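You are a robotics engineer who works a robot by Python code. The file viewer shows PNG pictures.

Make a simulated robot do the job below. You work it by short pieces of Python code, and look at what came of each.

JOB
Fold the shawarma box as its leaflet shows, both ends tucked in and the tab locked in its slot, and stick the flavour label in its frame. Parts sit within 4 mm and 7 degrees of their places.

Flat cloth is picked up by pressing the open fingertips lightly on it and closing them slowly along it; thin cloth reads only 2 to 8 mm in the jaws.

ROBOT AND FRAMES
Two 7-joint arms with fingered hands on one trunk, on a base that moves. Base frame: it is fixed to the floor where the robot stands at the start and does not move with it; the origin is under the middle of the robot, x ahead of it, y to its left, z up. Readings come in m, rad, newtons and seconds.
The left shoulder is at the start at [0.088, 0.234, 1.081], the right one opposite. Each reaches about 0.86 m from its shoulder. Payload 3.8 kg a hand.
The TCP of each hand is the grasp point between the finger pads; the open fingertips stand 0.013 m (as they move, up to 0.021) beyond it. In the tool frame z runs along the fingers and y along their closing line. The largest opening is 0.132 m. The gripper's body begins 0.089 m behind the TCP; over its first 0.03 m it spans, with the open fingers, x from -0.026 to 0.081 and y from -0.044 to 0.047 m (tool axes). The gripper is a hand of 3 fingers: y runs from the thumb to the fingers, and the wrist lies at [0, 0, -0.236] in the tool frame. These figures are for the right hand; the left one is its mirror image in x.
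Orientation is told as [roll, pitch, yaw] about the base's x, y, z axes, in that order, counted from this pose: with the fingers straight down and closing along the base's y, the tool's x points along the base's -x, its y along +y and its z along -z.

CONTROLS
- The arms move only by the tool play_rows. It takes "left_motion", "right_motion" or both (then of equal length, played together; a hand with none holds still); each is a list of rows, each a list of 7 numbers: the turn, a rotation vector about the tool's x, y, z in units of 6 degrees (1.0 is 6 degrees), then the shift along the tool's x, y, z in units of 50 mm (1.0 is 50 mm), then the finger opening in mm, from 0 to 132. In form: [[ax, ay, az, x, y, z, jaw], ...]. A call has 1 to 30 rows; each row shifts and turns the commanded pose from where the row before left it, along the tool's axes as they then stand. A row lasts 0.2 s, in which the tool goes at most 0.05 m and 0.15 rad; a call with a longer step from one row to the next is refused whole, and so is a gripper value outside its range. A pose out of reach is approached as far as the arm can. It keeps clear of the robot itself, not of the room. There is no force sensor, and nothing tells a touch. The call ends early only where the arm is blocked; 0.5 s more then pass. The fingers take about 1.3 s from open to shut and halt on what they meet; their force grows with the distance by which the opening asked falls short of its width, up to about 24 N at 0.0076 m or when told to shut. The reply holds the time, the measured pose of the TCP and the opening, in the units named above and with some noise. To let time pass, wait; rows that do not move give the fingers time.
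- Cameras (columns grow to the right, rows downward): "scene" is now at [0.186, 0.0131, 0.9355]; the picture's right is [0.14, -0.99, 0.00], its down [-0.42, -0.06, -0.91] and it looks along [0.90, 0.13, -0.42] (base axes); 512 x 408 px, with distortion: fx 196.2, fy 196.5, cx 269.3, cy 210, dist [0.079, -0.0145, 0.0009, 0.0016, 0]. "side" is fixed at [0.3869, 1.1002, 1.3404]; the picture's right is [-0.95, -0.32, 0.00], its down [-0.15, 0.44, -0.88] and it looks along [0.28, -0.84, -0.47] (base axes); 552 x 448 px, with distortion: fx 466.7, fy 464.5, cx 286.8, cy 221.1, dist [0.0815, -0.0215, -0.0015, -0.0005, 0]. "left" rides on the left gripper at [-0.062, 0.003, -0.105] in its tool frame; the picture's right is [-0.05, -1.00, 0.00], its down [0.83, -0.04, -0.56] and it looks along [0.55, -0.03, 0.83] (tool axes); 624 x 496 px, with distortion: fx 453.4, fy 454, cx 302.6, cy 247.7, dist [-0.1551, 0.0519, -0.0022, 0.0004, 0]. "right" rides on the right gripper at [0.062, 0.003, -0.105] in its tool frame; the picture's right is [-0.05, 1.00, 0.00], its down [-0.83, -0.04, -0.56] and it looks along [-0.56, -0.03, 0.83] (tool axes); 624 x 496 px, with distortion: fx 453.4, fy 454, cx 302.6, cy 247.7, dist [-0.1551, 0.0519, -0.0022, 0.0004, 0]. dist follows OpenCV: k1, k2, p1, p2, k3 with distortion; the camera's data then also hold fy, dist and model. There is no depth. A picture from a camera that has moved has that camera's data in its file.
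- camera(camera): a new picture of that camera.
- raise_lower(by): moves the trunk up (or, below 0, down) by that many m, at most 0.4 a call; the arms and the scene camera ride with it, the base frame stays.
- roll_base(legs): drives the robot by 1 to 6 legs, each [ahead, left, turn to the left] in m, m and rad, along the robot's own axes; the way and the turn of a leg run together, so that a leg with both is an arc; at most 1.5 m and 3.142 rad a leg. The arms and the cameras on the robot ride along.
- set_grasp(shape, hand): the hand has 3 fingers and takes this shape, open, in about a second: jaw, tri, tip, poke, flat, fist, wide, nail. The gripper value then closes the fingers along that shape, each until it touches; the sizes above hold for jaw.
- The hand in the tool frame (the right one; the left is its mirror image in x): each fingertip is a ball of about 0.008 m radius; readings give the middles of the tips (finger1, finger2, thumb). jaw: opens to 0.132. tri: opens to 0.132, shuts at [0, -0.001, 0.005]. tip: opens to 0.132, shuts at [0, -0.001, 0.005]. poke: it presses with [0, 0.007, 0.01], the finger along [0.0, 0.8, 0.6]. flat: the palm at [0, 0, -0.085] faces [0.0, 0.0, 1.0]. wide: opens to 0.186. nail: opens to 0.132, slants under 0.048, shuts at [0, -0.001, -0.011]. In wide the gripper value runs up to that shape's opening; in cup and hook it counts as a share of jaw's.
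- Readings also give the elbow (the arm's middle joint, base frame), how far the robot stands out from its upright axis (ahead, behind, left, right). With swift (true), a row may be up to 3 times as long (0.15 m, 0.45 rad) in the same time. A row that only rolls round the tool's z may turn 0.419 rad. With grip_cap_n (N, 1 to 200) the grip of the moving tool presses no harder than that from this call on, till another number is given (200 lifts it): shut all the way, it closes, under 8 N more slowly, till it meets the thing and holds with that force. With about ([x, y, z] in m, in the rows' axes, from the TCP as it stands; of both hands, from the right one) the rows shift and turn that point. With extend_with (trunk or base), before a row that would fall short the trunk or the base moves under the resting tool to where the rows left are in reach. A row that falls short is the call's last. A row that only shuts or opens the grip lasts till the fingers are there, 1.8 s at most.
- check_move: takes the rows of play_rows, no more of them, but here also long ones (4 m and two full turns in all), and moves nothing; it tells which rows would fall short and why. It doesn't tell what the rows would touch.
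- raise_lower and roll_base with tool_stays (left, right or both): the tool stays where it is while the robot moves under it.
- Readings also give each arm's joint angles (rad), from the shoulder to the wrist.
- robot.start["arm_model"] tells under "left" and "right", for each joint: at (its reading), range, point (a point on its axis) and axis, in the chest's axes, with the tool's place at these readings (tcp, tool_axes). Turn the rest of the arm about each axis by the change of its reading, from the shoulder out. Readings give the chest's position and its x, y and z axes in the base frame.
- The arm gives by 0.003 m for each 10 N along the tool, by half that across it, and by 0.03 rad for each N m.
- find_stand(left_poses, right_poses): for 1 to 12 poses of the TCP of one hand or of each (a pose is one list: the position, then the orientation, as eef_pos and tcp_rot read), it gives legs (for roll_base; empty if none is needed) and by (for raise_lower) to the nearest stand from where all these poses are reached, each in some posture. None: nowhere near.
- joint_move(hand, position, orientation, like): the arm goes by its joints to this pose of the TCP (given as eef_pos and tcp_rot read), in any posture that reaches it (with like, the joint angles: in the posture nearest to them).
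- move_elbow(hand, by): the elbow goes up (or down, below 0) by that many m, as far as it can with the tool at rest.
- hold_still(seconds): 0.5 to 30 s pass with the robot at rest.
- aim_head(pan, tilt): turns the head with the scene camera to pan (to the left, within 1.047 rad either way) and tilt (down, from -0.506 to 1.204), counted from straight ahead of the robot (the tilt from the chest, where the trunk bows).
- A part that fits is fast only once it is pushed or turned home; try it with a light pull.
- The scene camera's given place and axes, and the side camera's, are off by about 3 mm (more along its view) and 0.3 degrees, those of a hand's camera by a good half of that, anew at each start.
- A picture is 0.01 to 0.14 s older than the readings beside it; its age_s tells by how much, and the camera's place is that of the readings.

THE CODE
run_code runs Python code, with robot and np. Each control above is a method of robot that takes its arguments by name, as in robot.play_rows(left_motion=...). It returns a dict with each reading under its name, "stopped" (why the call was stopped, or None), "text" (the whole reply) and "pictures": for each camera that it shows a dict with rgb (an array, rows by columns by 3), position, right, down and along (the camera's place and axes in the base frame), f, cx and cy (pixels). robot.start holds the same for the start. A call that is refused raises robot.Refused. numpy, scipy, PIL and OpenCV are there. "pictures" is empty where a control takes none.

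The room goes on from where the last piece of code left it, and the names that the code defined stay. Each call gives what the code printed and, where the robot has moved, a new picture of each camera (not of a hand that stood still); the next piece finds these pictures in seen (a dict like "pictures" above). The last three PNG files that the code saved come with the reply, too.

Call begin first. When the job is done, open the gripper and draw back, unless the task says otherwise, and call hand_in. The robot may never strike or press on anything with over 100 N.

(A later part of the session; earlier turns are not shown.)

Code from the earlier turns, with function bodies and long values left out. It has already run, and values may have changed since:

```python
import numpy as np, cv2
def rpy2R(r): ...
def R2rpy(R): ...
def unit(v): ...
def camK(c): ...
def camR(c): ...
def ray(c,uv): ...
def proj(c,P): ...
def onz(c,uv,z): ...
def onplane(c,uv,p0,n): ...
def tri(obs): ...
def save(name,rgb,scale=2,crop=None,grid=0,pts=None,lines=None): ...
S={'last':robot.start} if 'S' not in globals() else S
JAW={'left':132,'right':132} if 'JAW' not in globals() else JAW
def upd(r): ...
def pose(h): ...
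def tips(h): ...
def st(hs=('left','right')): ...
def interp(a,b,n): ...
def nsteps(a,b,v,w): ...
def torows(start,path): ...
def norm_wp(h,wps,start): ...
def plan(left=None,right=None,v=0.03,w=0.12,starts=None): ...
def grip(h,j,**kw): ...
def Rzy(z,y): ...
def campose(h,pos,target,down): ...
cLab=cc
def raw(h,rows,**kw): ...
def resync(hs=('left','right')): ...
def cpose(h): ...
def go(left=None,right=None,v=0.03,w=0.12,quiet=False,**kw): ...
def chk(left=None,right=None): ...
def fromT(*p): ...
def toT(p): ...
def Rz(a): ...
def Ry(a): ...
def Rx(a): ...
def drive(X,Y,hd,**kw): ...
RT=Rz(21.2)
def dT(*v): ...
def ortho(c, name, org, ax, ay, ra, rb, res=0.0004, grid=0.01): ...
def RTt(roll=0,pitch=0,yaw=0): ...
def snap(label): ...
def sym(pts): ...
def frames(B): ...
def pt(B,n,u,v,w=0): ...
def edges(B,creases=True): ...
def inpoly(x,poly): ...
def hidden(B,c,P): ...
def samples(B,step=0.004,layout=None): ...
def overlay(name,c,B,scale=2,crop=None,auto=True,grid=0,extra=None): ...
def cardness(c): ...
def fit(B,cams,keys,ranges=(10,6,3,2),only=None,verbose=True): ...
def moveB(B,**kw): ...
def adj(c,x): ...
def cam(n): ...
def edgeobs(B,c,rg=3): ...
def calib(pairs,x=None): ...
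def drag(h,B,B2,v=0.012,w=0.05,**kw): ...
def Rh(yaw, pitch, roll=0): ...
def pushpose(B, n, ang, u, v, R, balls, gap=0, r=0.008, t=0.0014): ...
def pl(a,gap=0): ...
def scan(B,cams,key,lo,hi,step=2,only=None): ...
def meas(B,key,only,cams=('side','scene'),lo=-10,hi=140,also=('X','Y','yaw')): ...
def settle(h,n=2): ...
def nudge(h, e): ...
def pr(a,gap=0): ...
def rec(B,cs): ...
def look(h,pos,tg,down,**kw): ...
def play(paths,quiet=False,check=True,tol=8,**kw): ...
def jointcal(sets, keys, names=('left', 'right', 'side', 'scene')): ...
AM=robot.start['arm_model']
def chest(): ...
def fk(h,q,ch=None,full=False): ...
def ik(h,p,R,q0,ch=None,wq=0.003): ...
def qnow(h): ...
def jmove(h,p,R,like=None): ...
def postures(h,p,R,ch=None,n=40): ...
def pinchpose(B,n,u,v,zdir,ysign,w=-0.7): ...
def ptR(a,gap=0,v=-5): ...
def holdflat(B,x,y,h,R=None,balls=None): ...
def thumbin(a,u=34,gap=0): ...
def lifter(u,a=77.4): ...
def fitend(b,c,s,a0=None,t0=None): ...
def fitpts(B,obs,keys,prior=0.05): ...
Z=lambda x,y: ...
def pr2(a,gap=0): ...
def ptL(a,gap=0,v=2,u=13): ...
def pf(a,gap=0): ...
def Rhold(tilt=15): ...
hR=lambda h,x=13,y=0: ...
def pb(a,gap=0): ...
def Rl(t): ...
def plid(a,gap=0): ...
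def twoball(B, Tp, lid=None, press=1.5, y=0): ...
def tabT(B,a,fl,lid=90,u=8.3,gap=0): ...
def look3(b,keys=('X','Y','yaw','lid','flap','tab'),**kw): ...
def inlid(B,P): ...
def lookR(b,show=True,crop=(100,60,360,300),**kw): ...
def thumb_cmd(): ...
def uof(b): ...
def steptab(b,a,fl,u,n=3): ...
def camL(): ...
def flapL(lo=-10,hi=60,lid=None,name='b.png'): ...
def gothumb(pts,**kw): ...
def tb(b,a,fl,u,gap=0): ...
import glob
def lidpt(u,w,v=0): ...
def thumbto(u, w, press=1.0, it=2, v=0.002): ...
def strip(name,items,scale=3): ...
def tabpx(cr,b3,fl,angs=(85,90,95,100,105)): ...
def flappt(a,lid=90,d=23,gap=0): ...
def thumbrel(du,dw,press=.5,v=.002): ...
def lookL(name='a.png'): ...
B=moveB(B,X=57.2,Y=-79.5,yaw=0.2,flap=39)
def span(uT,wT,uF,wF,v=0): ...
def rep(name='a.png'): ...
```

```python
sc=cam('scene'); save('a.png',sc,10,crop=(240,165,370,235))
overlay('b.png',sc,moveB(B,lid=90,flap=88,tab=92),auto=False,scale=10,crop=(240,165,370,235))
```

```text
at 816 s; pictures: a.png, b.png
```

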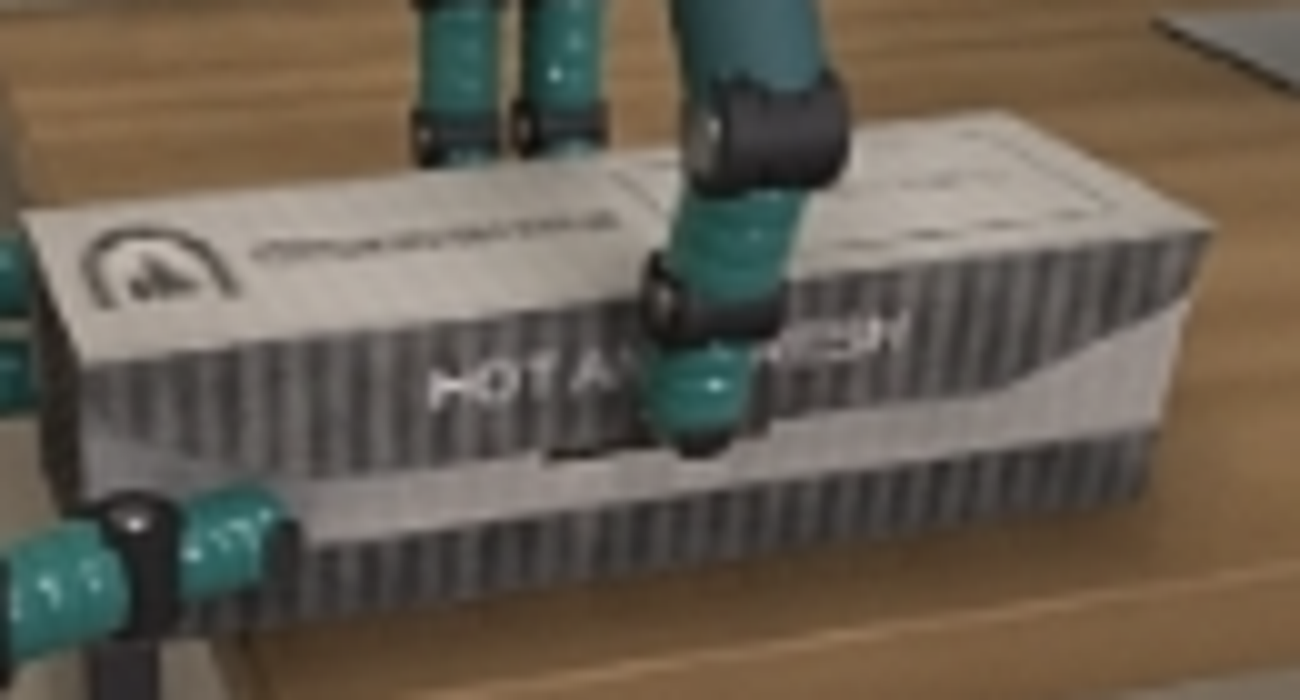

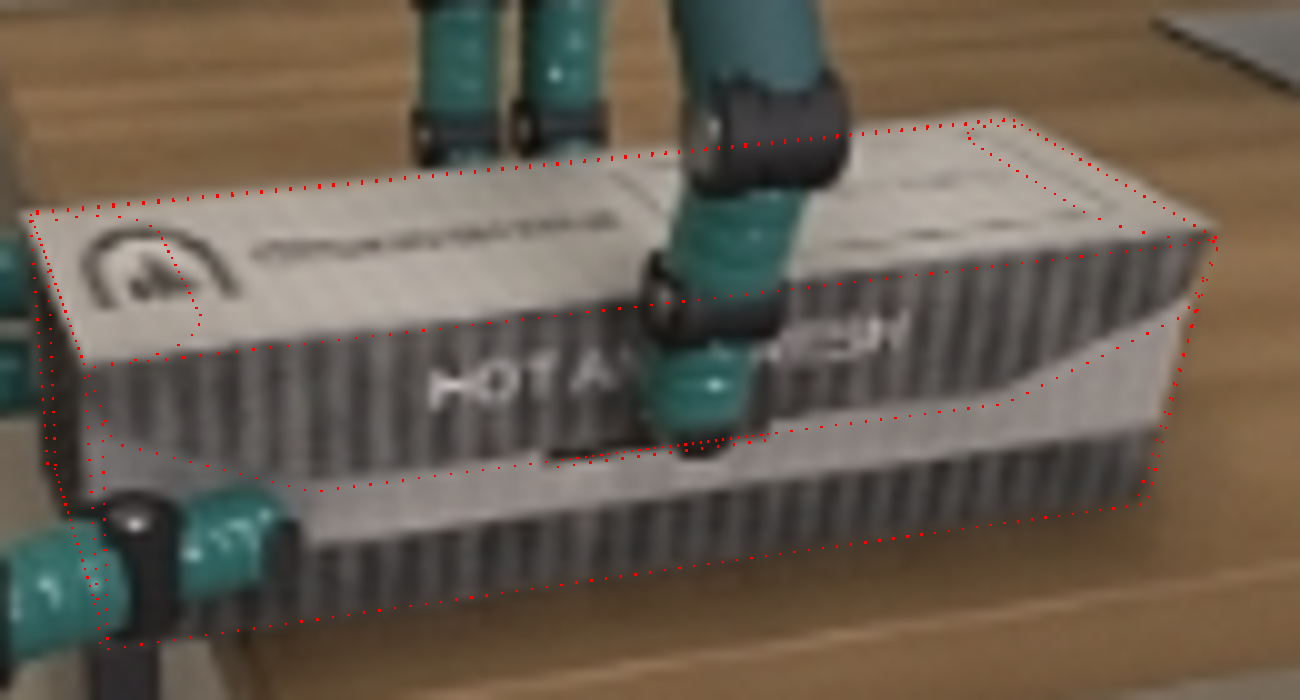

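```python
go(right=[span(80.5,18.5,-9.2,19.5)[:2]+(JAW['right'],)],v=.002,w=.02); c=rep('b.png')
p,R=cpose('right')
go(right=[span(78,19,-8,20)[:2]+(62.,)],v=.002,w=.02,grip_cap_n=10); upd(robot.hold_still(seconds=1)); c=rep('a.png')
```

```text
right at [ 56.6 -79.7  45.7] err(T) [ 0.3 -0.2  1.1] rot [ 0.1 -0.3  0.3] w 0.0706 q [ 1.62  1.   -1.31  1.68 -1.62  1.42 -2.11]
[[-9.4, 18.9], [-8.2, 17.8], [78.5, 19.0]] 0.0706 73.01254092934833 [58.3  3.9 24.4]
  right at [ 56.8 -79.6  45.6] err(T) [-0.1 -0.1  1.5] rot [-0.1 -0.1  0.1] w 0.0657 q [ 1.62  1.   -1.31  1.68 -1.62  1.43 -2.11]
[[-7.3, 17.3], [-6.9, 17.9], [76.0, 18.3]] 0.0657 62.0 [58.3  3.9 24.5]
at 819 s; pictures: scene, right, left, side, b.png, a.png
```

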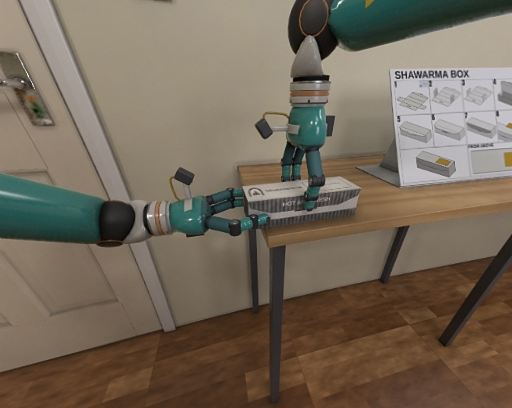

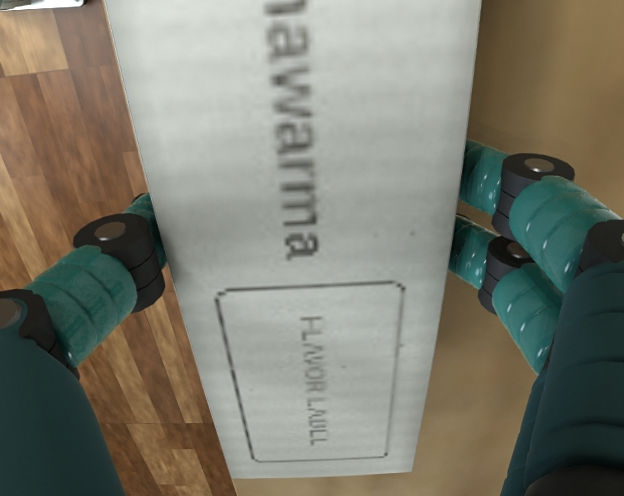

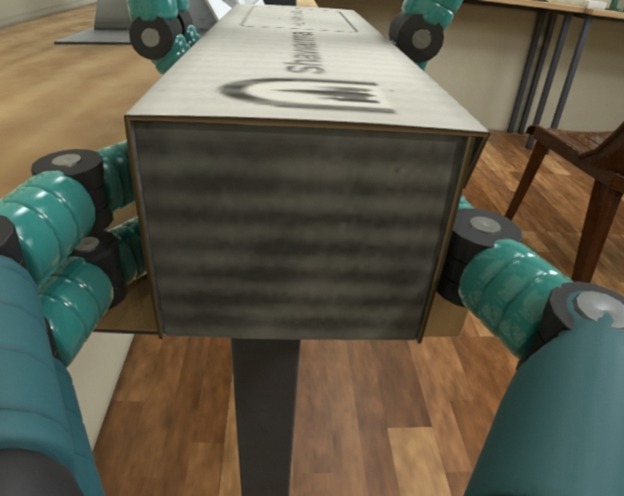

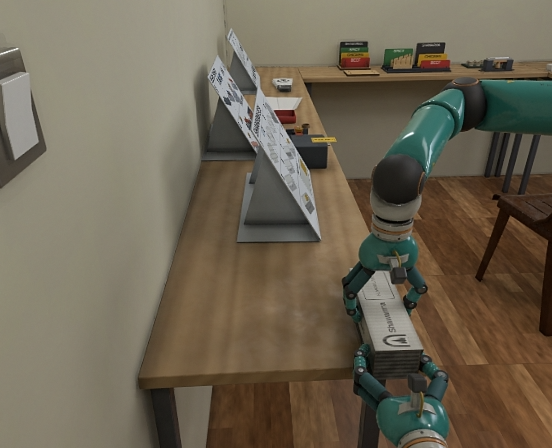

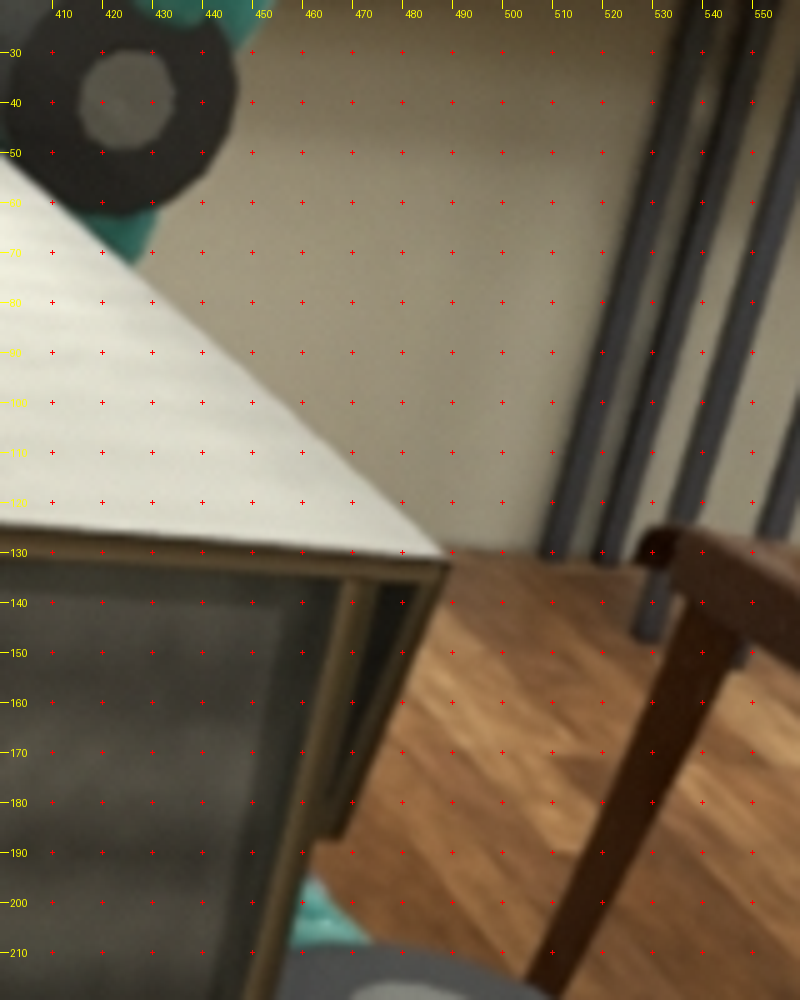

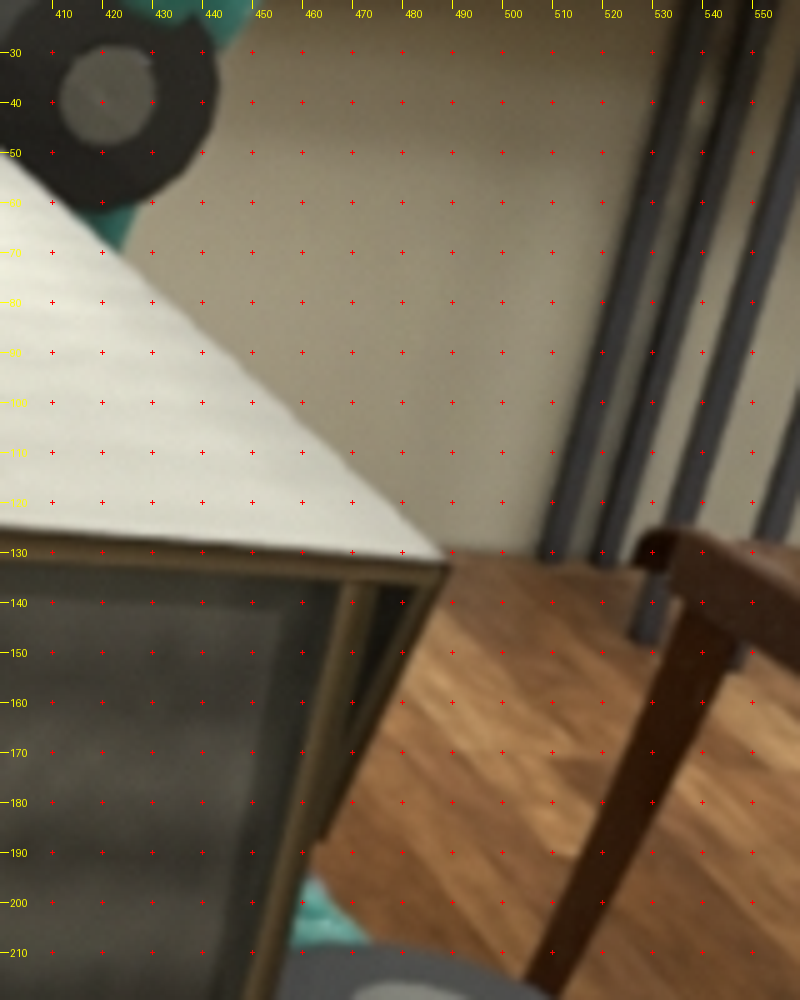

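```python
upd(robot.hold_still(seconds=25))
go(right=[span(82,19,-10,20)],v=.002,w=.02); upd(robot.hold_still(seconds=1)); c=rep('a.png')
```

```text
right at [ 56.7 -79.7  45.7] err(T) [ 0.8 -0.2  1.6] rot [-0.1 -0.1  0.1] w 0.0697 q [ 1.62  1.   -1.31  1.68 -1.62  1.43 -2.11]
[[-10.1, 20.4], [-10.5, 20.8], [81.6, 19.6]] 0.0752 75.30543462209172 [58.2  3.9 24.4]
at 846 s; pictures: scene, right, left, side, a.png
```

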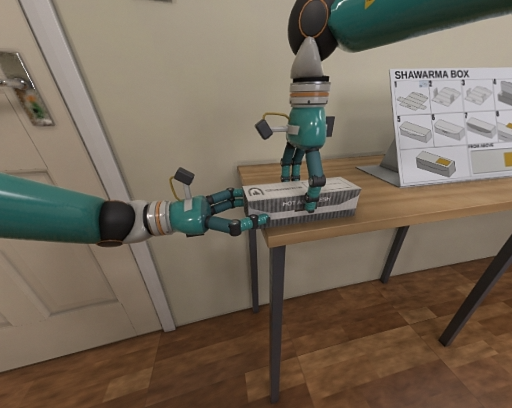

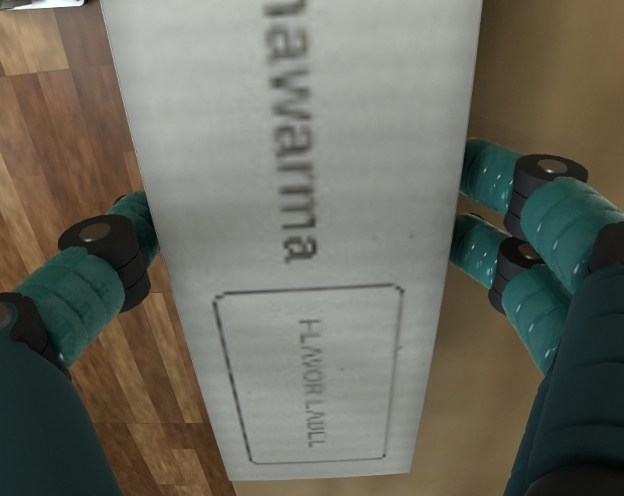

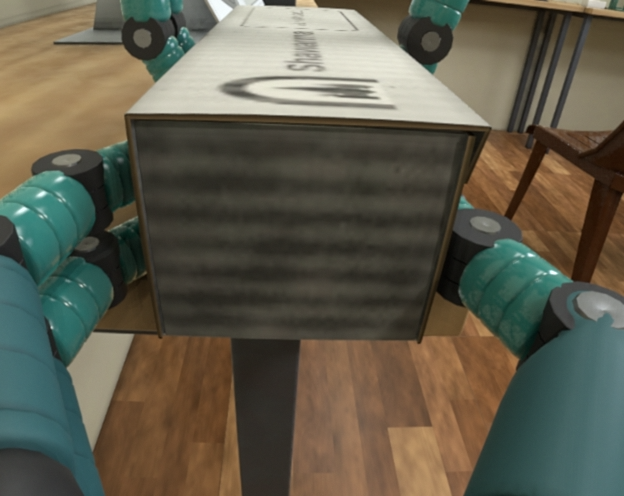

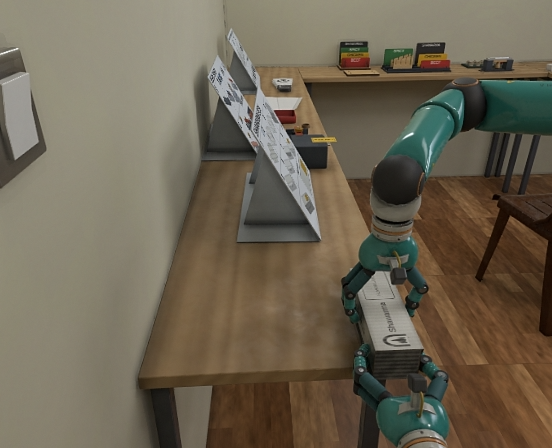

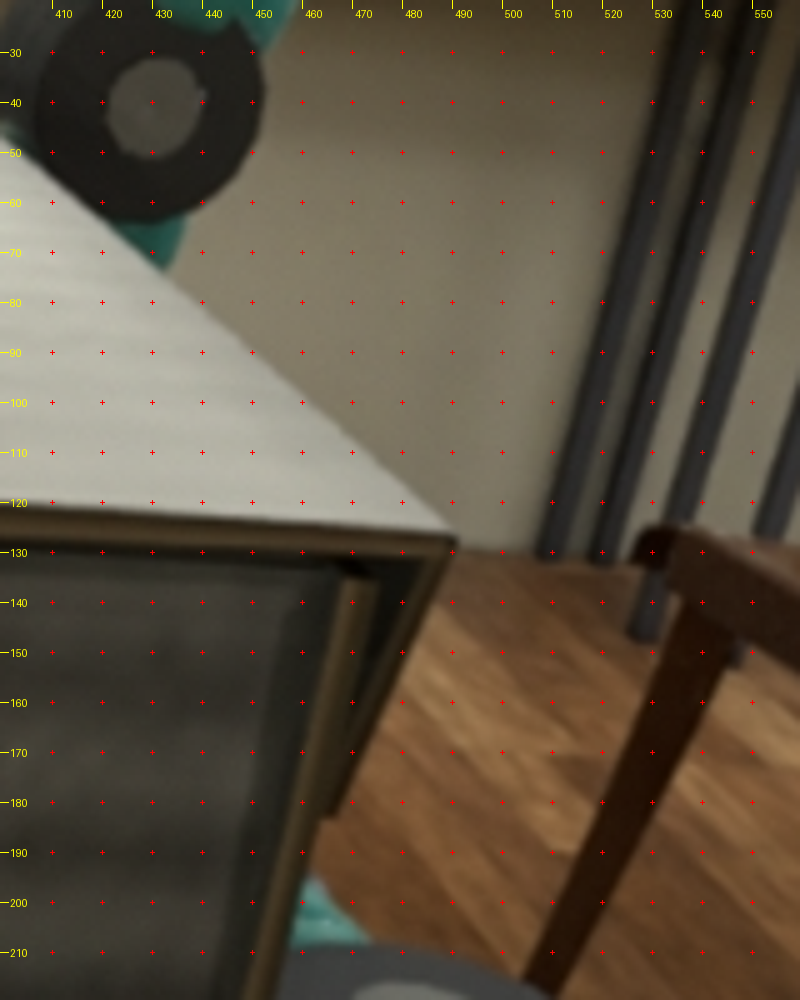

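```python
grip('right',100)
p,R=cpose('right'); go(right=(p+[0,0,.07],R),v=.015)
c0=camL(); save('b.png',c0,5,crop=(400,60,560,220),grid=10)
grip('left',76); upd(robot.hold_still(seconds=2))
print(S['last']['left_gripper_width'])
c=camL(); save('a.png',c,2)
```

```text
right at [ 56.5 -81.1 116.5] err(T) [ 0.5 -1.6  2.4] rot [ 0.1 -0.1  0.1] w 0.0977 q [ 1.73  1.04 -1.27  1.69 -1.52  1.53 -2.12]
0.0754
at 851 s; pictures: scene, right, left, side, b.png, a.png
```

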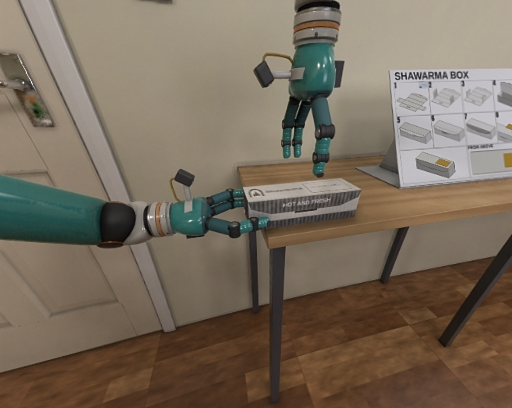

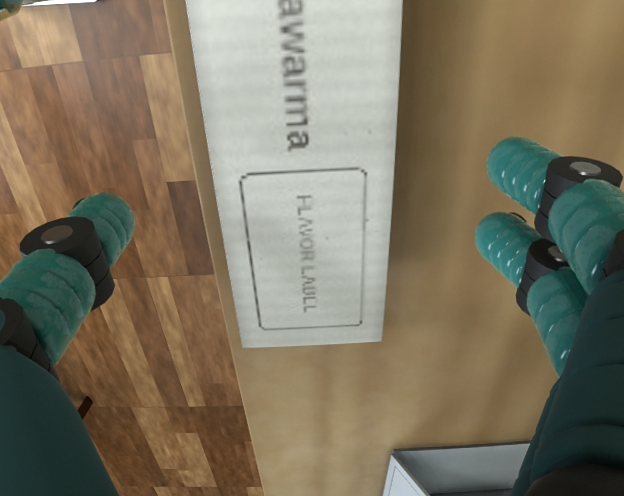

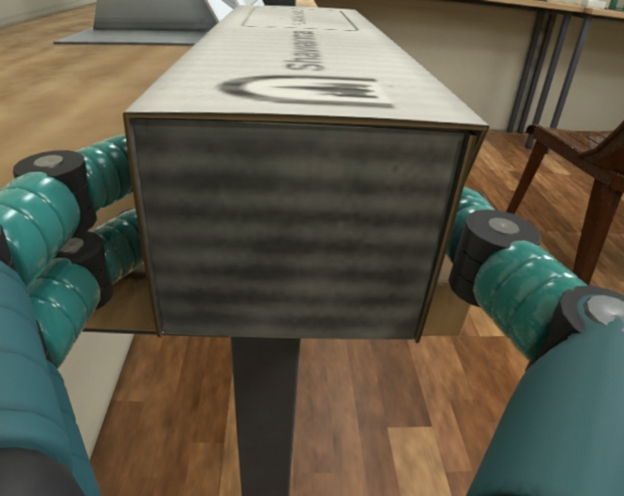

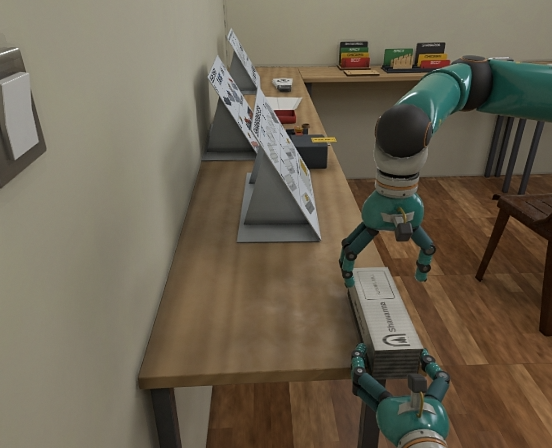

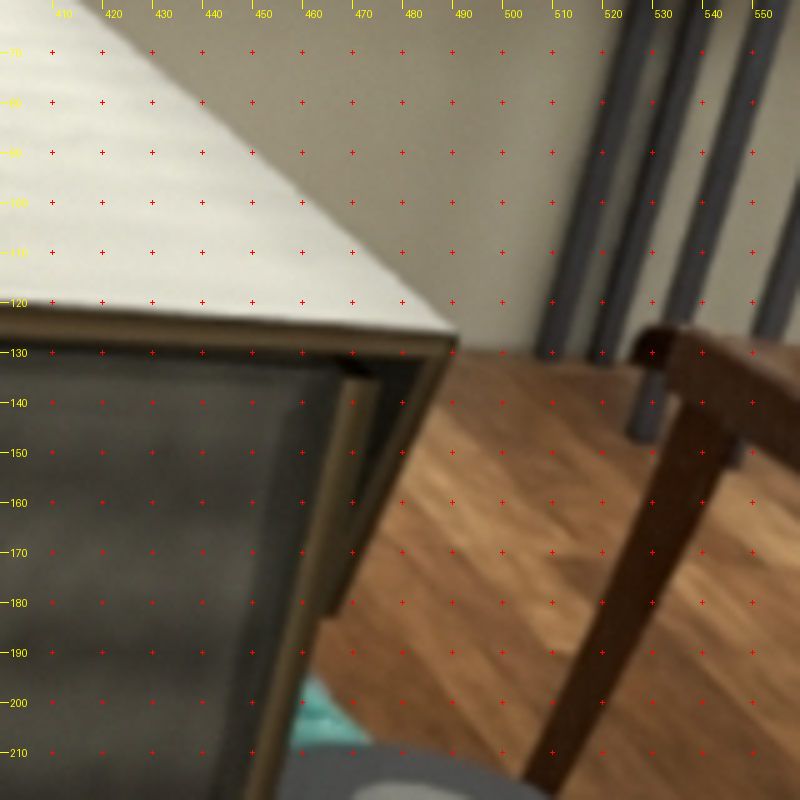

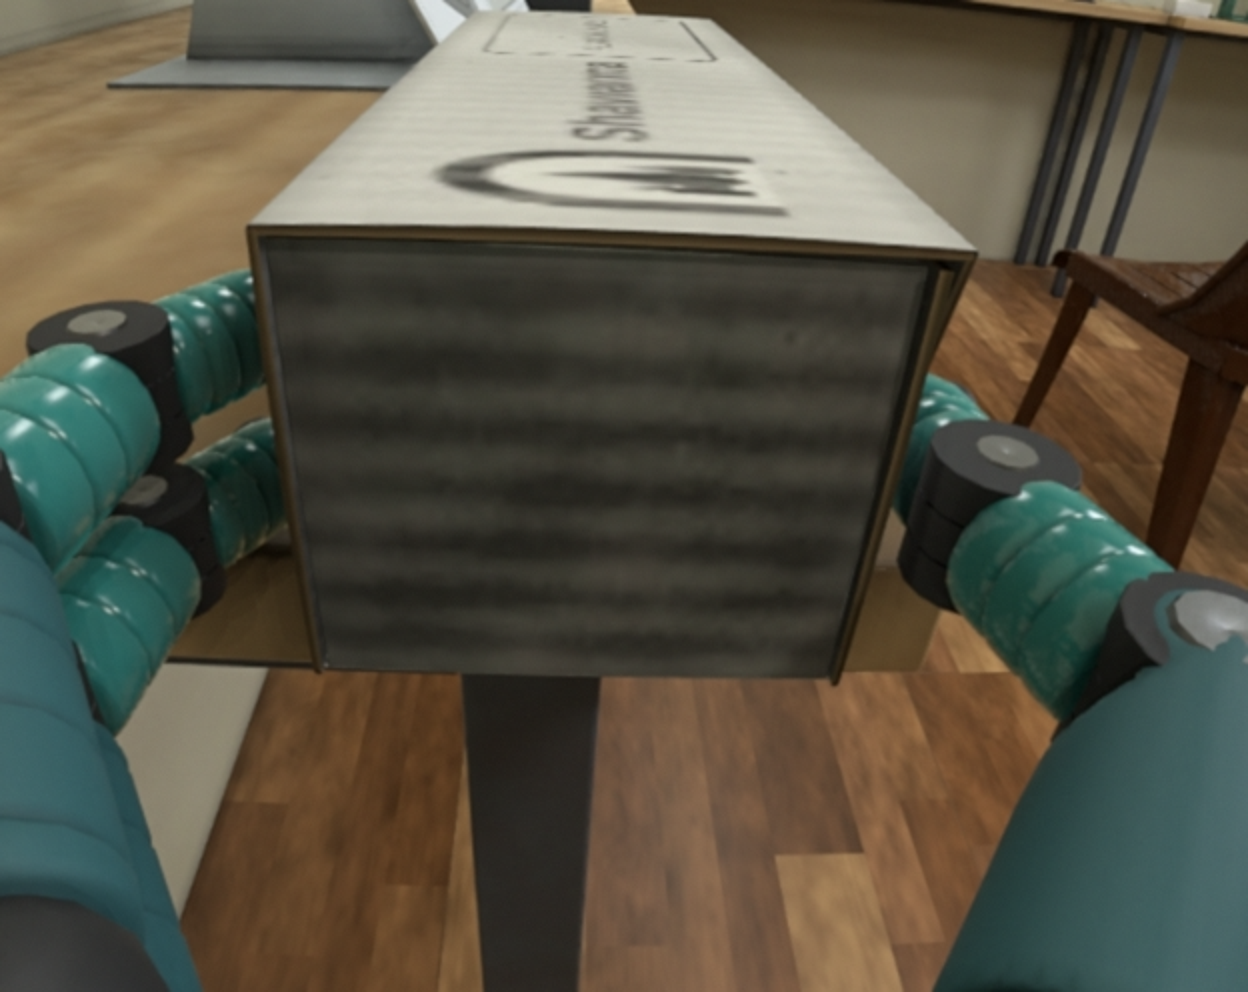

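```python
B=moveB(B,lid=89,flap=91,tab=92)
save('a.png',cLab,2)
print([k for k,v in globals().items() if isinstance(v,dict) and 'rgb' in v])
print(sorted(glob.glob('*.png')))
print(np.round(toT(cLab['position']),3),np.round(RT.T@cLab['along'],2))
save('b.png',cam('side'),10,crop=(270,110,360,180))
```

```text
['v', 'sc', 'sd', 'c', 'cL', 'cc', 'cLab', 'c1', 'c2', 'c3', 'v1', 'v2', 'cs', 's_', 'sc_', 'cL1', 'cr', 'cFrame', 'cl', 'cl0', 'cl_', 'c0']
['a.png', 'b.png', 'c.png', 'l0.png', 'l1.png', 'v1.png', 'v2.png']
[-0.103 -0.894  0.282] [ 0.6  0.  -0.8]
at 851 s; pictures: a.png, b.png
```

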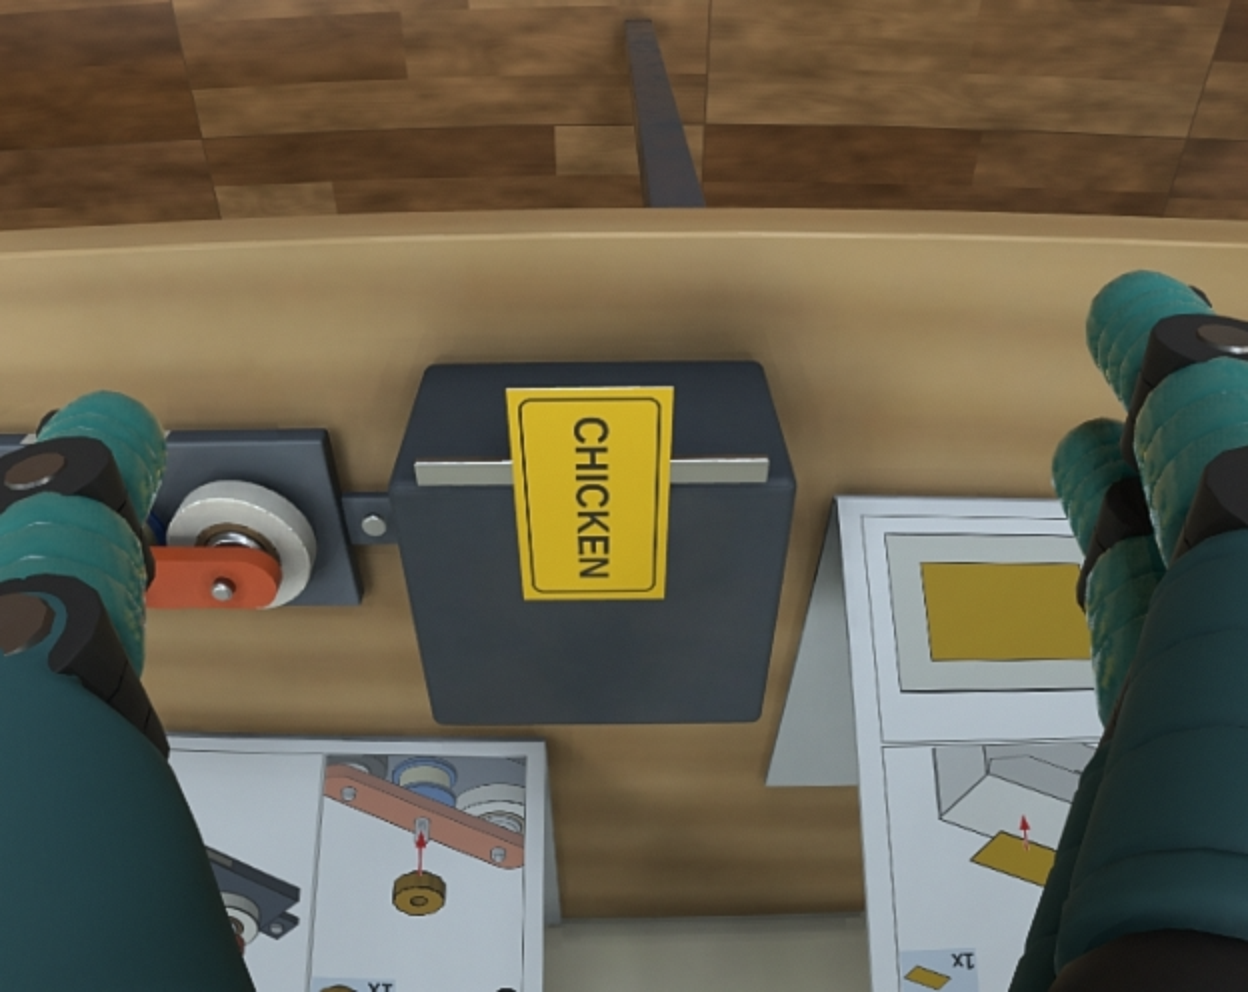

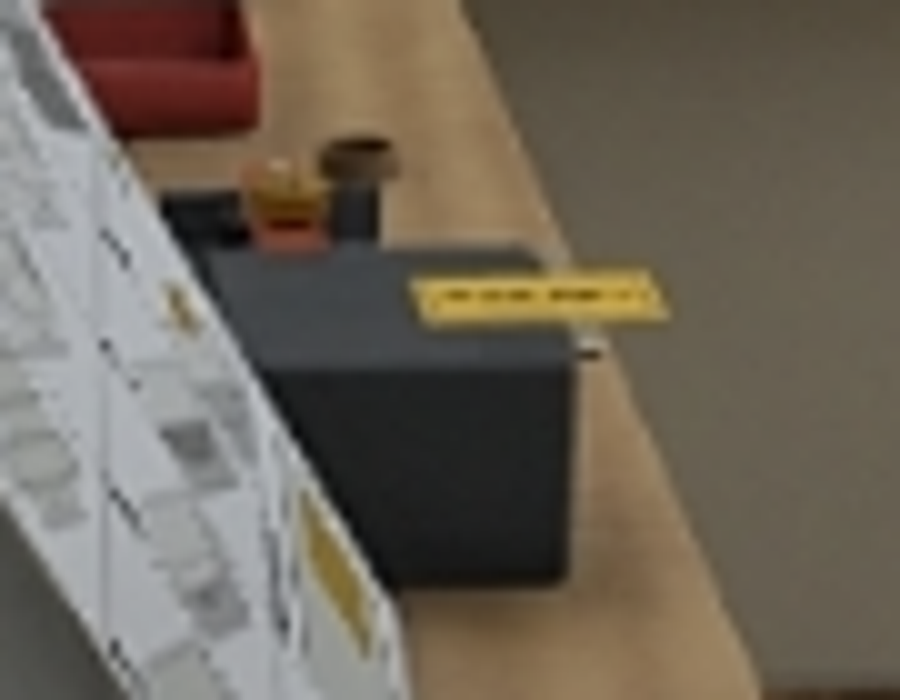

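```python
grip('left',100)
p,R=cpose('left'); go(left=(p+RT@[0,.07,0],R),v=.02)
cr=cam('right'); cs=cam('side'); sc=cam('scene'); cl=cam('left')
B=fit(B,[cr,cs,sc],['X','Y','yaw'],ranges=(6,4,2))
B2=fit(B,[cr,cs,sc,cl],['X','Y','yaw','front','back','lid','flap','endL'],ranges=(4,3,2))
overlay('a.png',cl,B2); overlay('b.png',sc,B2)
go(right=[span(87,-15,-18,-14),span(87,19,-18,20)],v=.015)
go(right=[span(77.5,19,-7.5,20)[:2]+(58.,)],v=.004,grip_cap_n=8); upd(robot.hold_still(seconds=1)); print(S['last']['right_gripper_width'])
```

```text
left at [55.9 74.5 24.7] err(T) [-1.1  0.1  0.5] rot [0.1 0.1 0.2] w 0.0972 q [ 1.42  0.72 -1.76  1.12  0.53  1.04  2.26]
{'X': 57.6, 'Y': -78.3, 'yaw': 0.3} n 956 med 0.27
{'X': 58.5, 'Y': -78.4, 'yaw': 0.3, 'front': 88.7, 'back': 90.9, 'lid': 88.4, 'flap': 92.5, 'endL': 90.9} n 1233 med 0.28
  right at [ 58.2 -78.3  44.3] err(T) [0.4 0.  0.2] rot [-0.1 -0.1  0. ] w 0.0876 q [ 1.62  0.99 -1.32  1.66 -1.63  1.42 -2.12]
  right at [ 58.3 -78.1  43.4] err(T) [ 1.   0.2 -0.7] rot [-0.1 -0.1  0. ] w 0.0657 q [ 1.62  0.99 -1.32  1.66 -1.63  1.42 -2.11]
0.0657
at 857 s; pictures: scene, right, left, side, a.png, b.png
```

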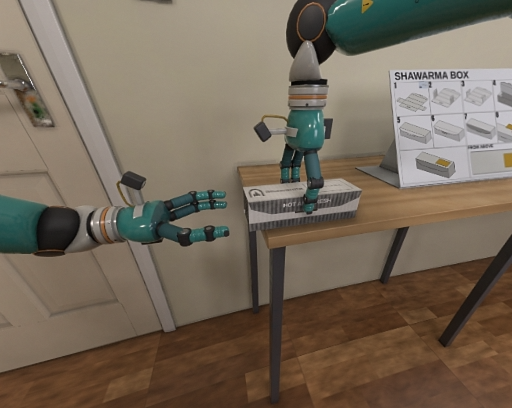

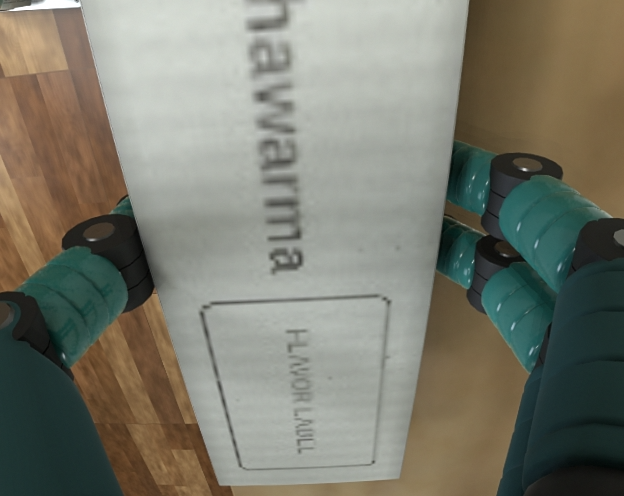

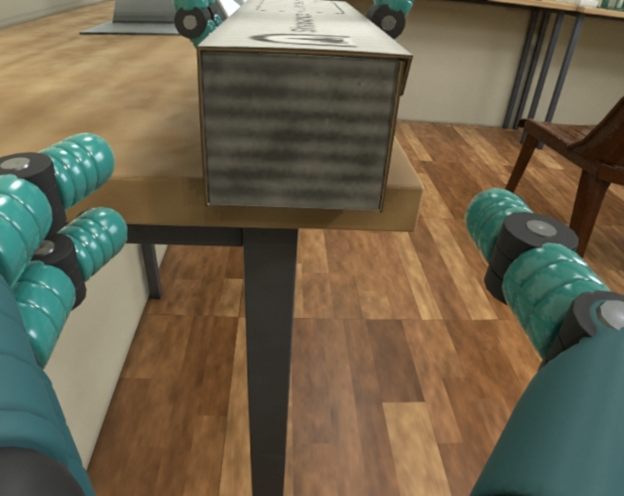

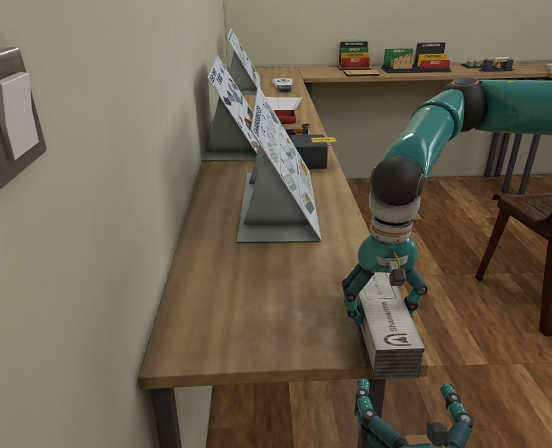

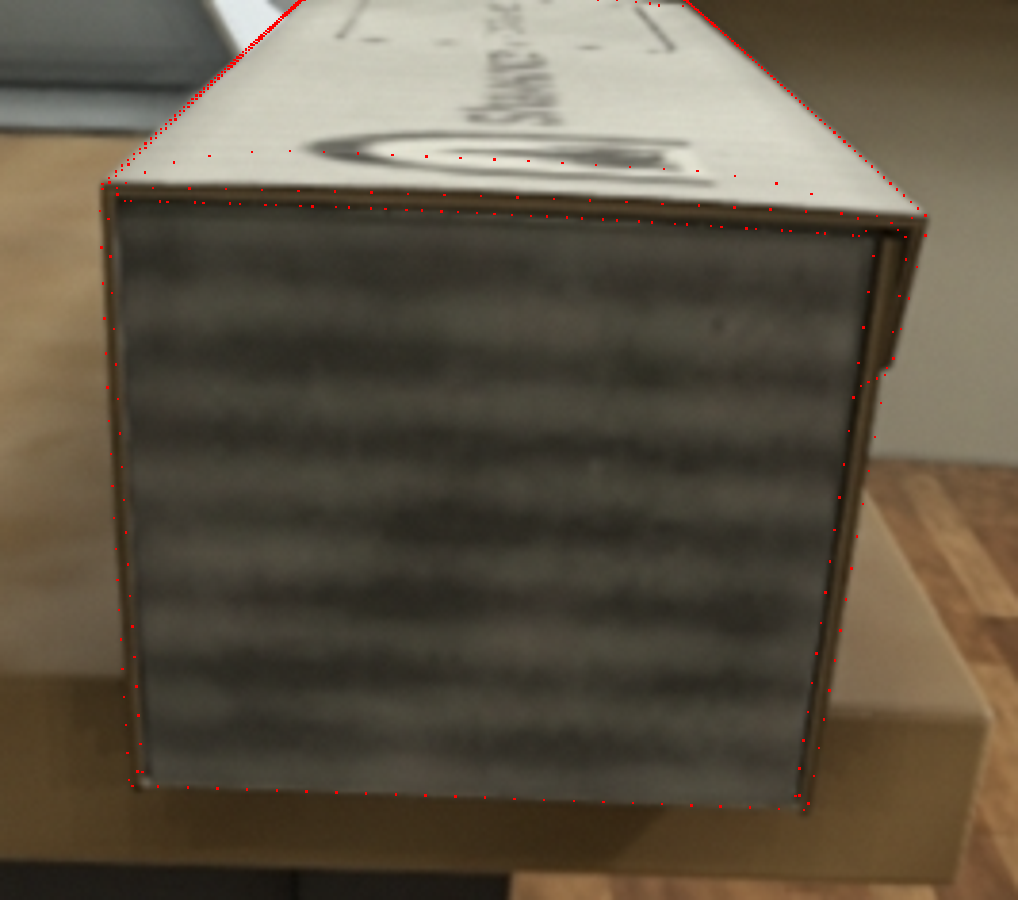

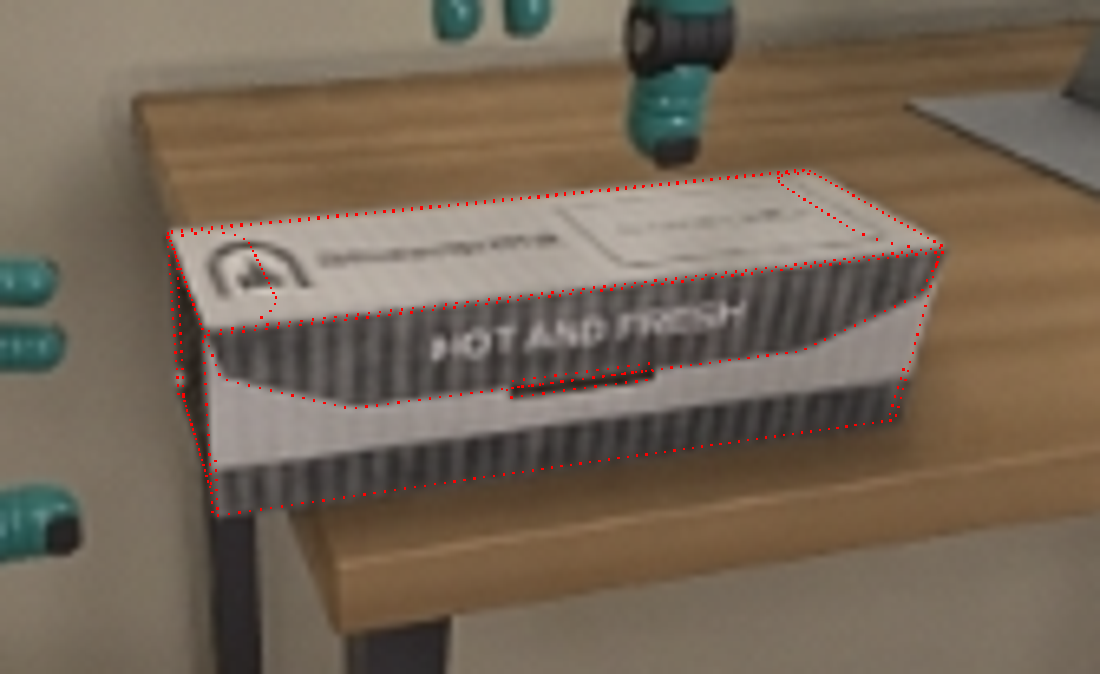

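```python
p,R=cpose('right'); d=RT@np.array([80-B['X'],-135-B['Y'],0])/1000
go(right=[(p+[0,0,.008],R),(p+d+[0,0,.008],R)],v=.012)
go(right=[(p+d+[0,0,-.0005],R)],v=.004)
grip('right',100)
p,R=cpose('right'); go(right=(p+[0,0,.08],R),v=.02)
B=moveB(B,X=80,Y=-135)
cr=cam('right'); cs=cam('side'); sc=cam('scene'); cl=cam('left')
B=fit(B,[cr,cs,sc],['X','Y','yaw'],ranges=(8,6,4,2))
overlay('a.png',cr,B); overlay('b.png',cs,B)
print({k:v for k,v in S['last'].items() if k not in('text','pictures')})
for h in AM: print(h,np.round(AM[h]['range'],2).tolist())
```

```text
right at [  78.6 -136.8   53.8] err(T) [-1.2 -1.8  1.7] rot [ 0.1 -0.   0. ] w 0.0643 q [ 1.6   1.09 -1.3   1.59 -1.59  1.42 -2.28]
  right at [  79.2 -135.6   44.4] err(T) [-0.5 -0.6  0.8] rot [-0.1 -0.1  0. ] w 0.0643 q [ 1.58  1.08 -1.3   1.58 -1.6   1.41 -2.28]
  right at [  81.9 -135.9  125.6] err(T) [ 2.2 -0.9  2. ] rot [ 0.1 -0.1  0. ] w 0.099 q [ 1.72  1.13 -1.27  1.6  -1.49  1.54 -2.29]
{'X': 76.7, 'Y': -137.0, 'yaw': -0.0} n 978 med 0.28
{'stopped': None, 'time_s': 862.9, 'left_eef_pos': [0.3765, 0.6086, 0.825], 'left_tcp_rot': [-0.314, -1.568, -0.907], 'left_gripper_width': 0.0972, 'left_shape': 'jaw', 'left_fingertips': [[-0.012, 0.0582, 0.0055], [0.0126, 0.0583, 0.005], [0.0003, -0.0595, 0.005]], 'left_joint angles': [1.422, 0.719, -1.761, 1.121, 0.529, 1.04, 2.265], 'left_elbow': [0.0814, 0.8893, 1.0242], 'right_eef_pos': [0.4765, 0.4219, 0.9256], 'right_tcp_rot': [0.005, 0.001, -1.196], 'right_gripper_width': 0.099, 'right_shape': 'jaw', 'right_fingertips': [[0.0115, 0.0589, 0.0059], [-0.0122, 0.0574, 0.0053], [0.0, -0.059, 0.005]], 'right_joint angles': [1.719, 1.129, -1.267, 1.597, -1.494, 1.536, -2.29], 'right_elbow': [0.3437, 0.1544, 1.1678], "right joints allow a turn about the tool's z of":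 [5.236, -0.698], 'trunk travel left (down, up)': [-0.432, 0.05], 'robot x, y, heading': [-0.1126, 0.4359, 0.379], 'stands out': [0.615, 0.28, 0.432, 0.502], 'chest position': [-0.0932, 0.4408, 1.1358], 'chest axes': [[0.8801, 0.3476, -0.3234], [-0.3674, 0.9301, 0.0001], [0.3008, 0.1188, 0.9462]], 'head pan, tilt': [-0.251, 0.501]}
left [[-1.15, 2.97], [-0.4, 2.57], [-2.57, 2.57], [0.03, 2.51], [-2.86, 2.86], [-2.01, 2.01], [-3.0, 3.0]]
right [[-1.15, 2.97], [-0.4, 2.57], [-2.57, 2.57], [0.03, 2.51], [-2.86, 2.86], [-2.01, 2.01], [-3.0, 3.0]]
at 863 s; pictures: scene, right, side, a.png, b.png
```

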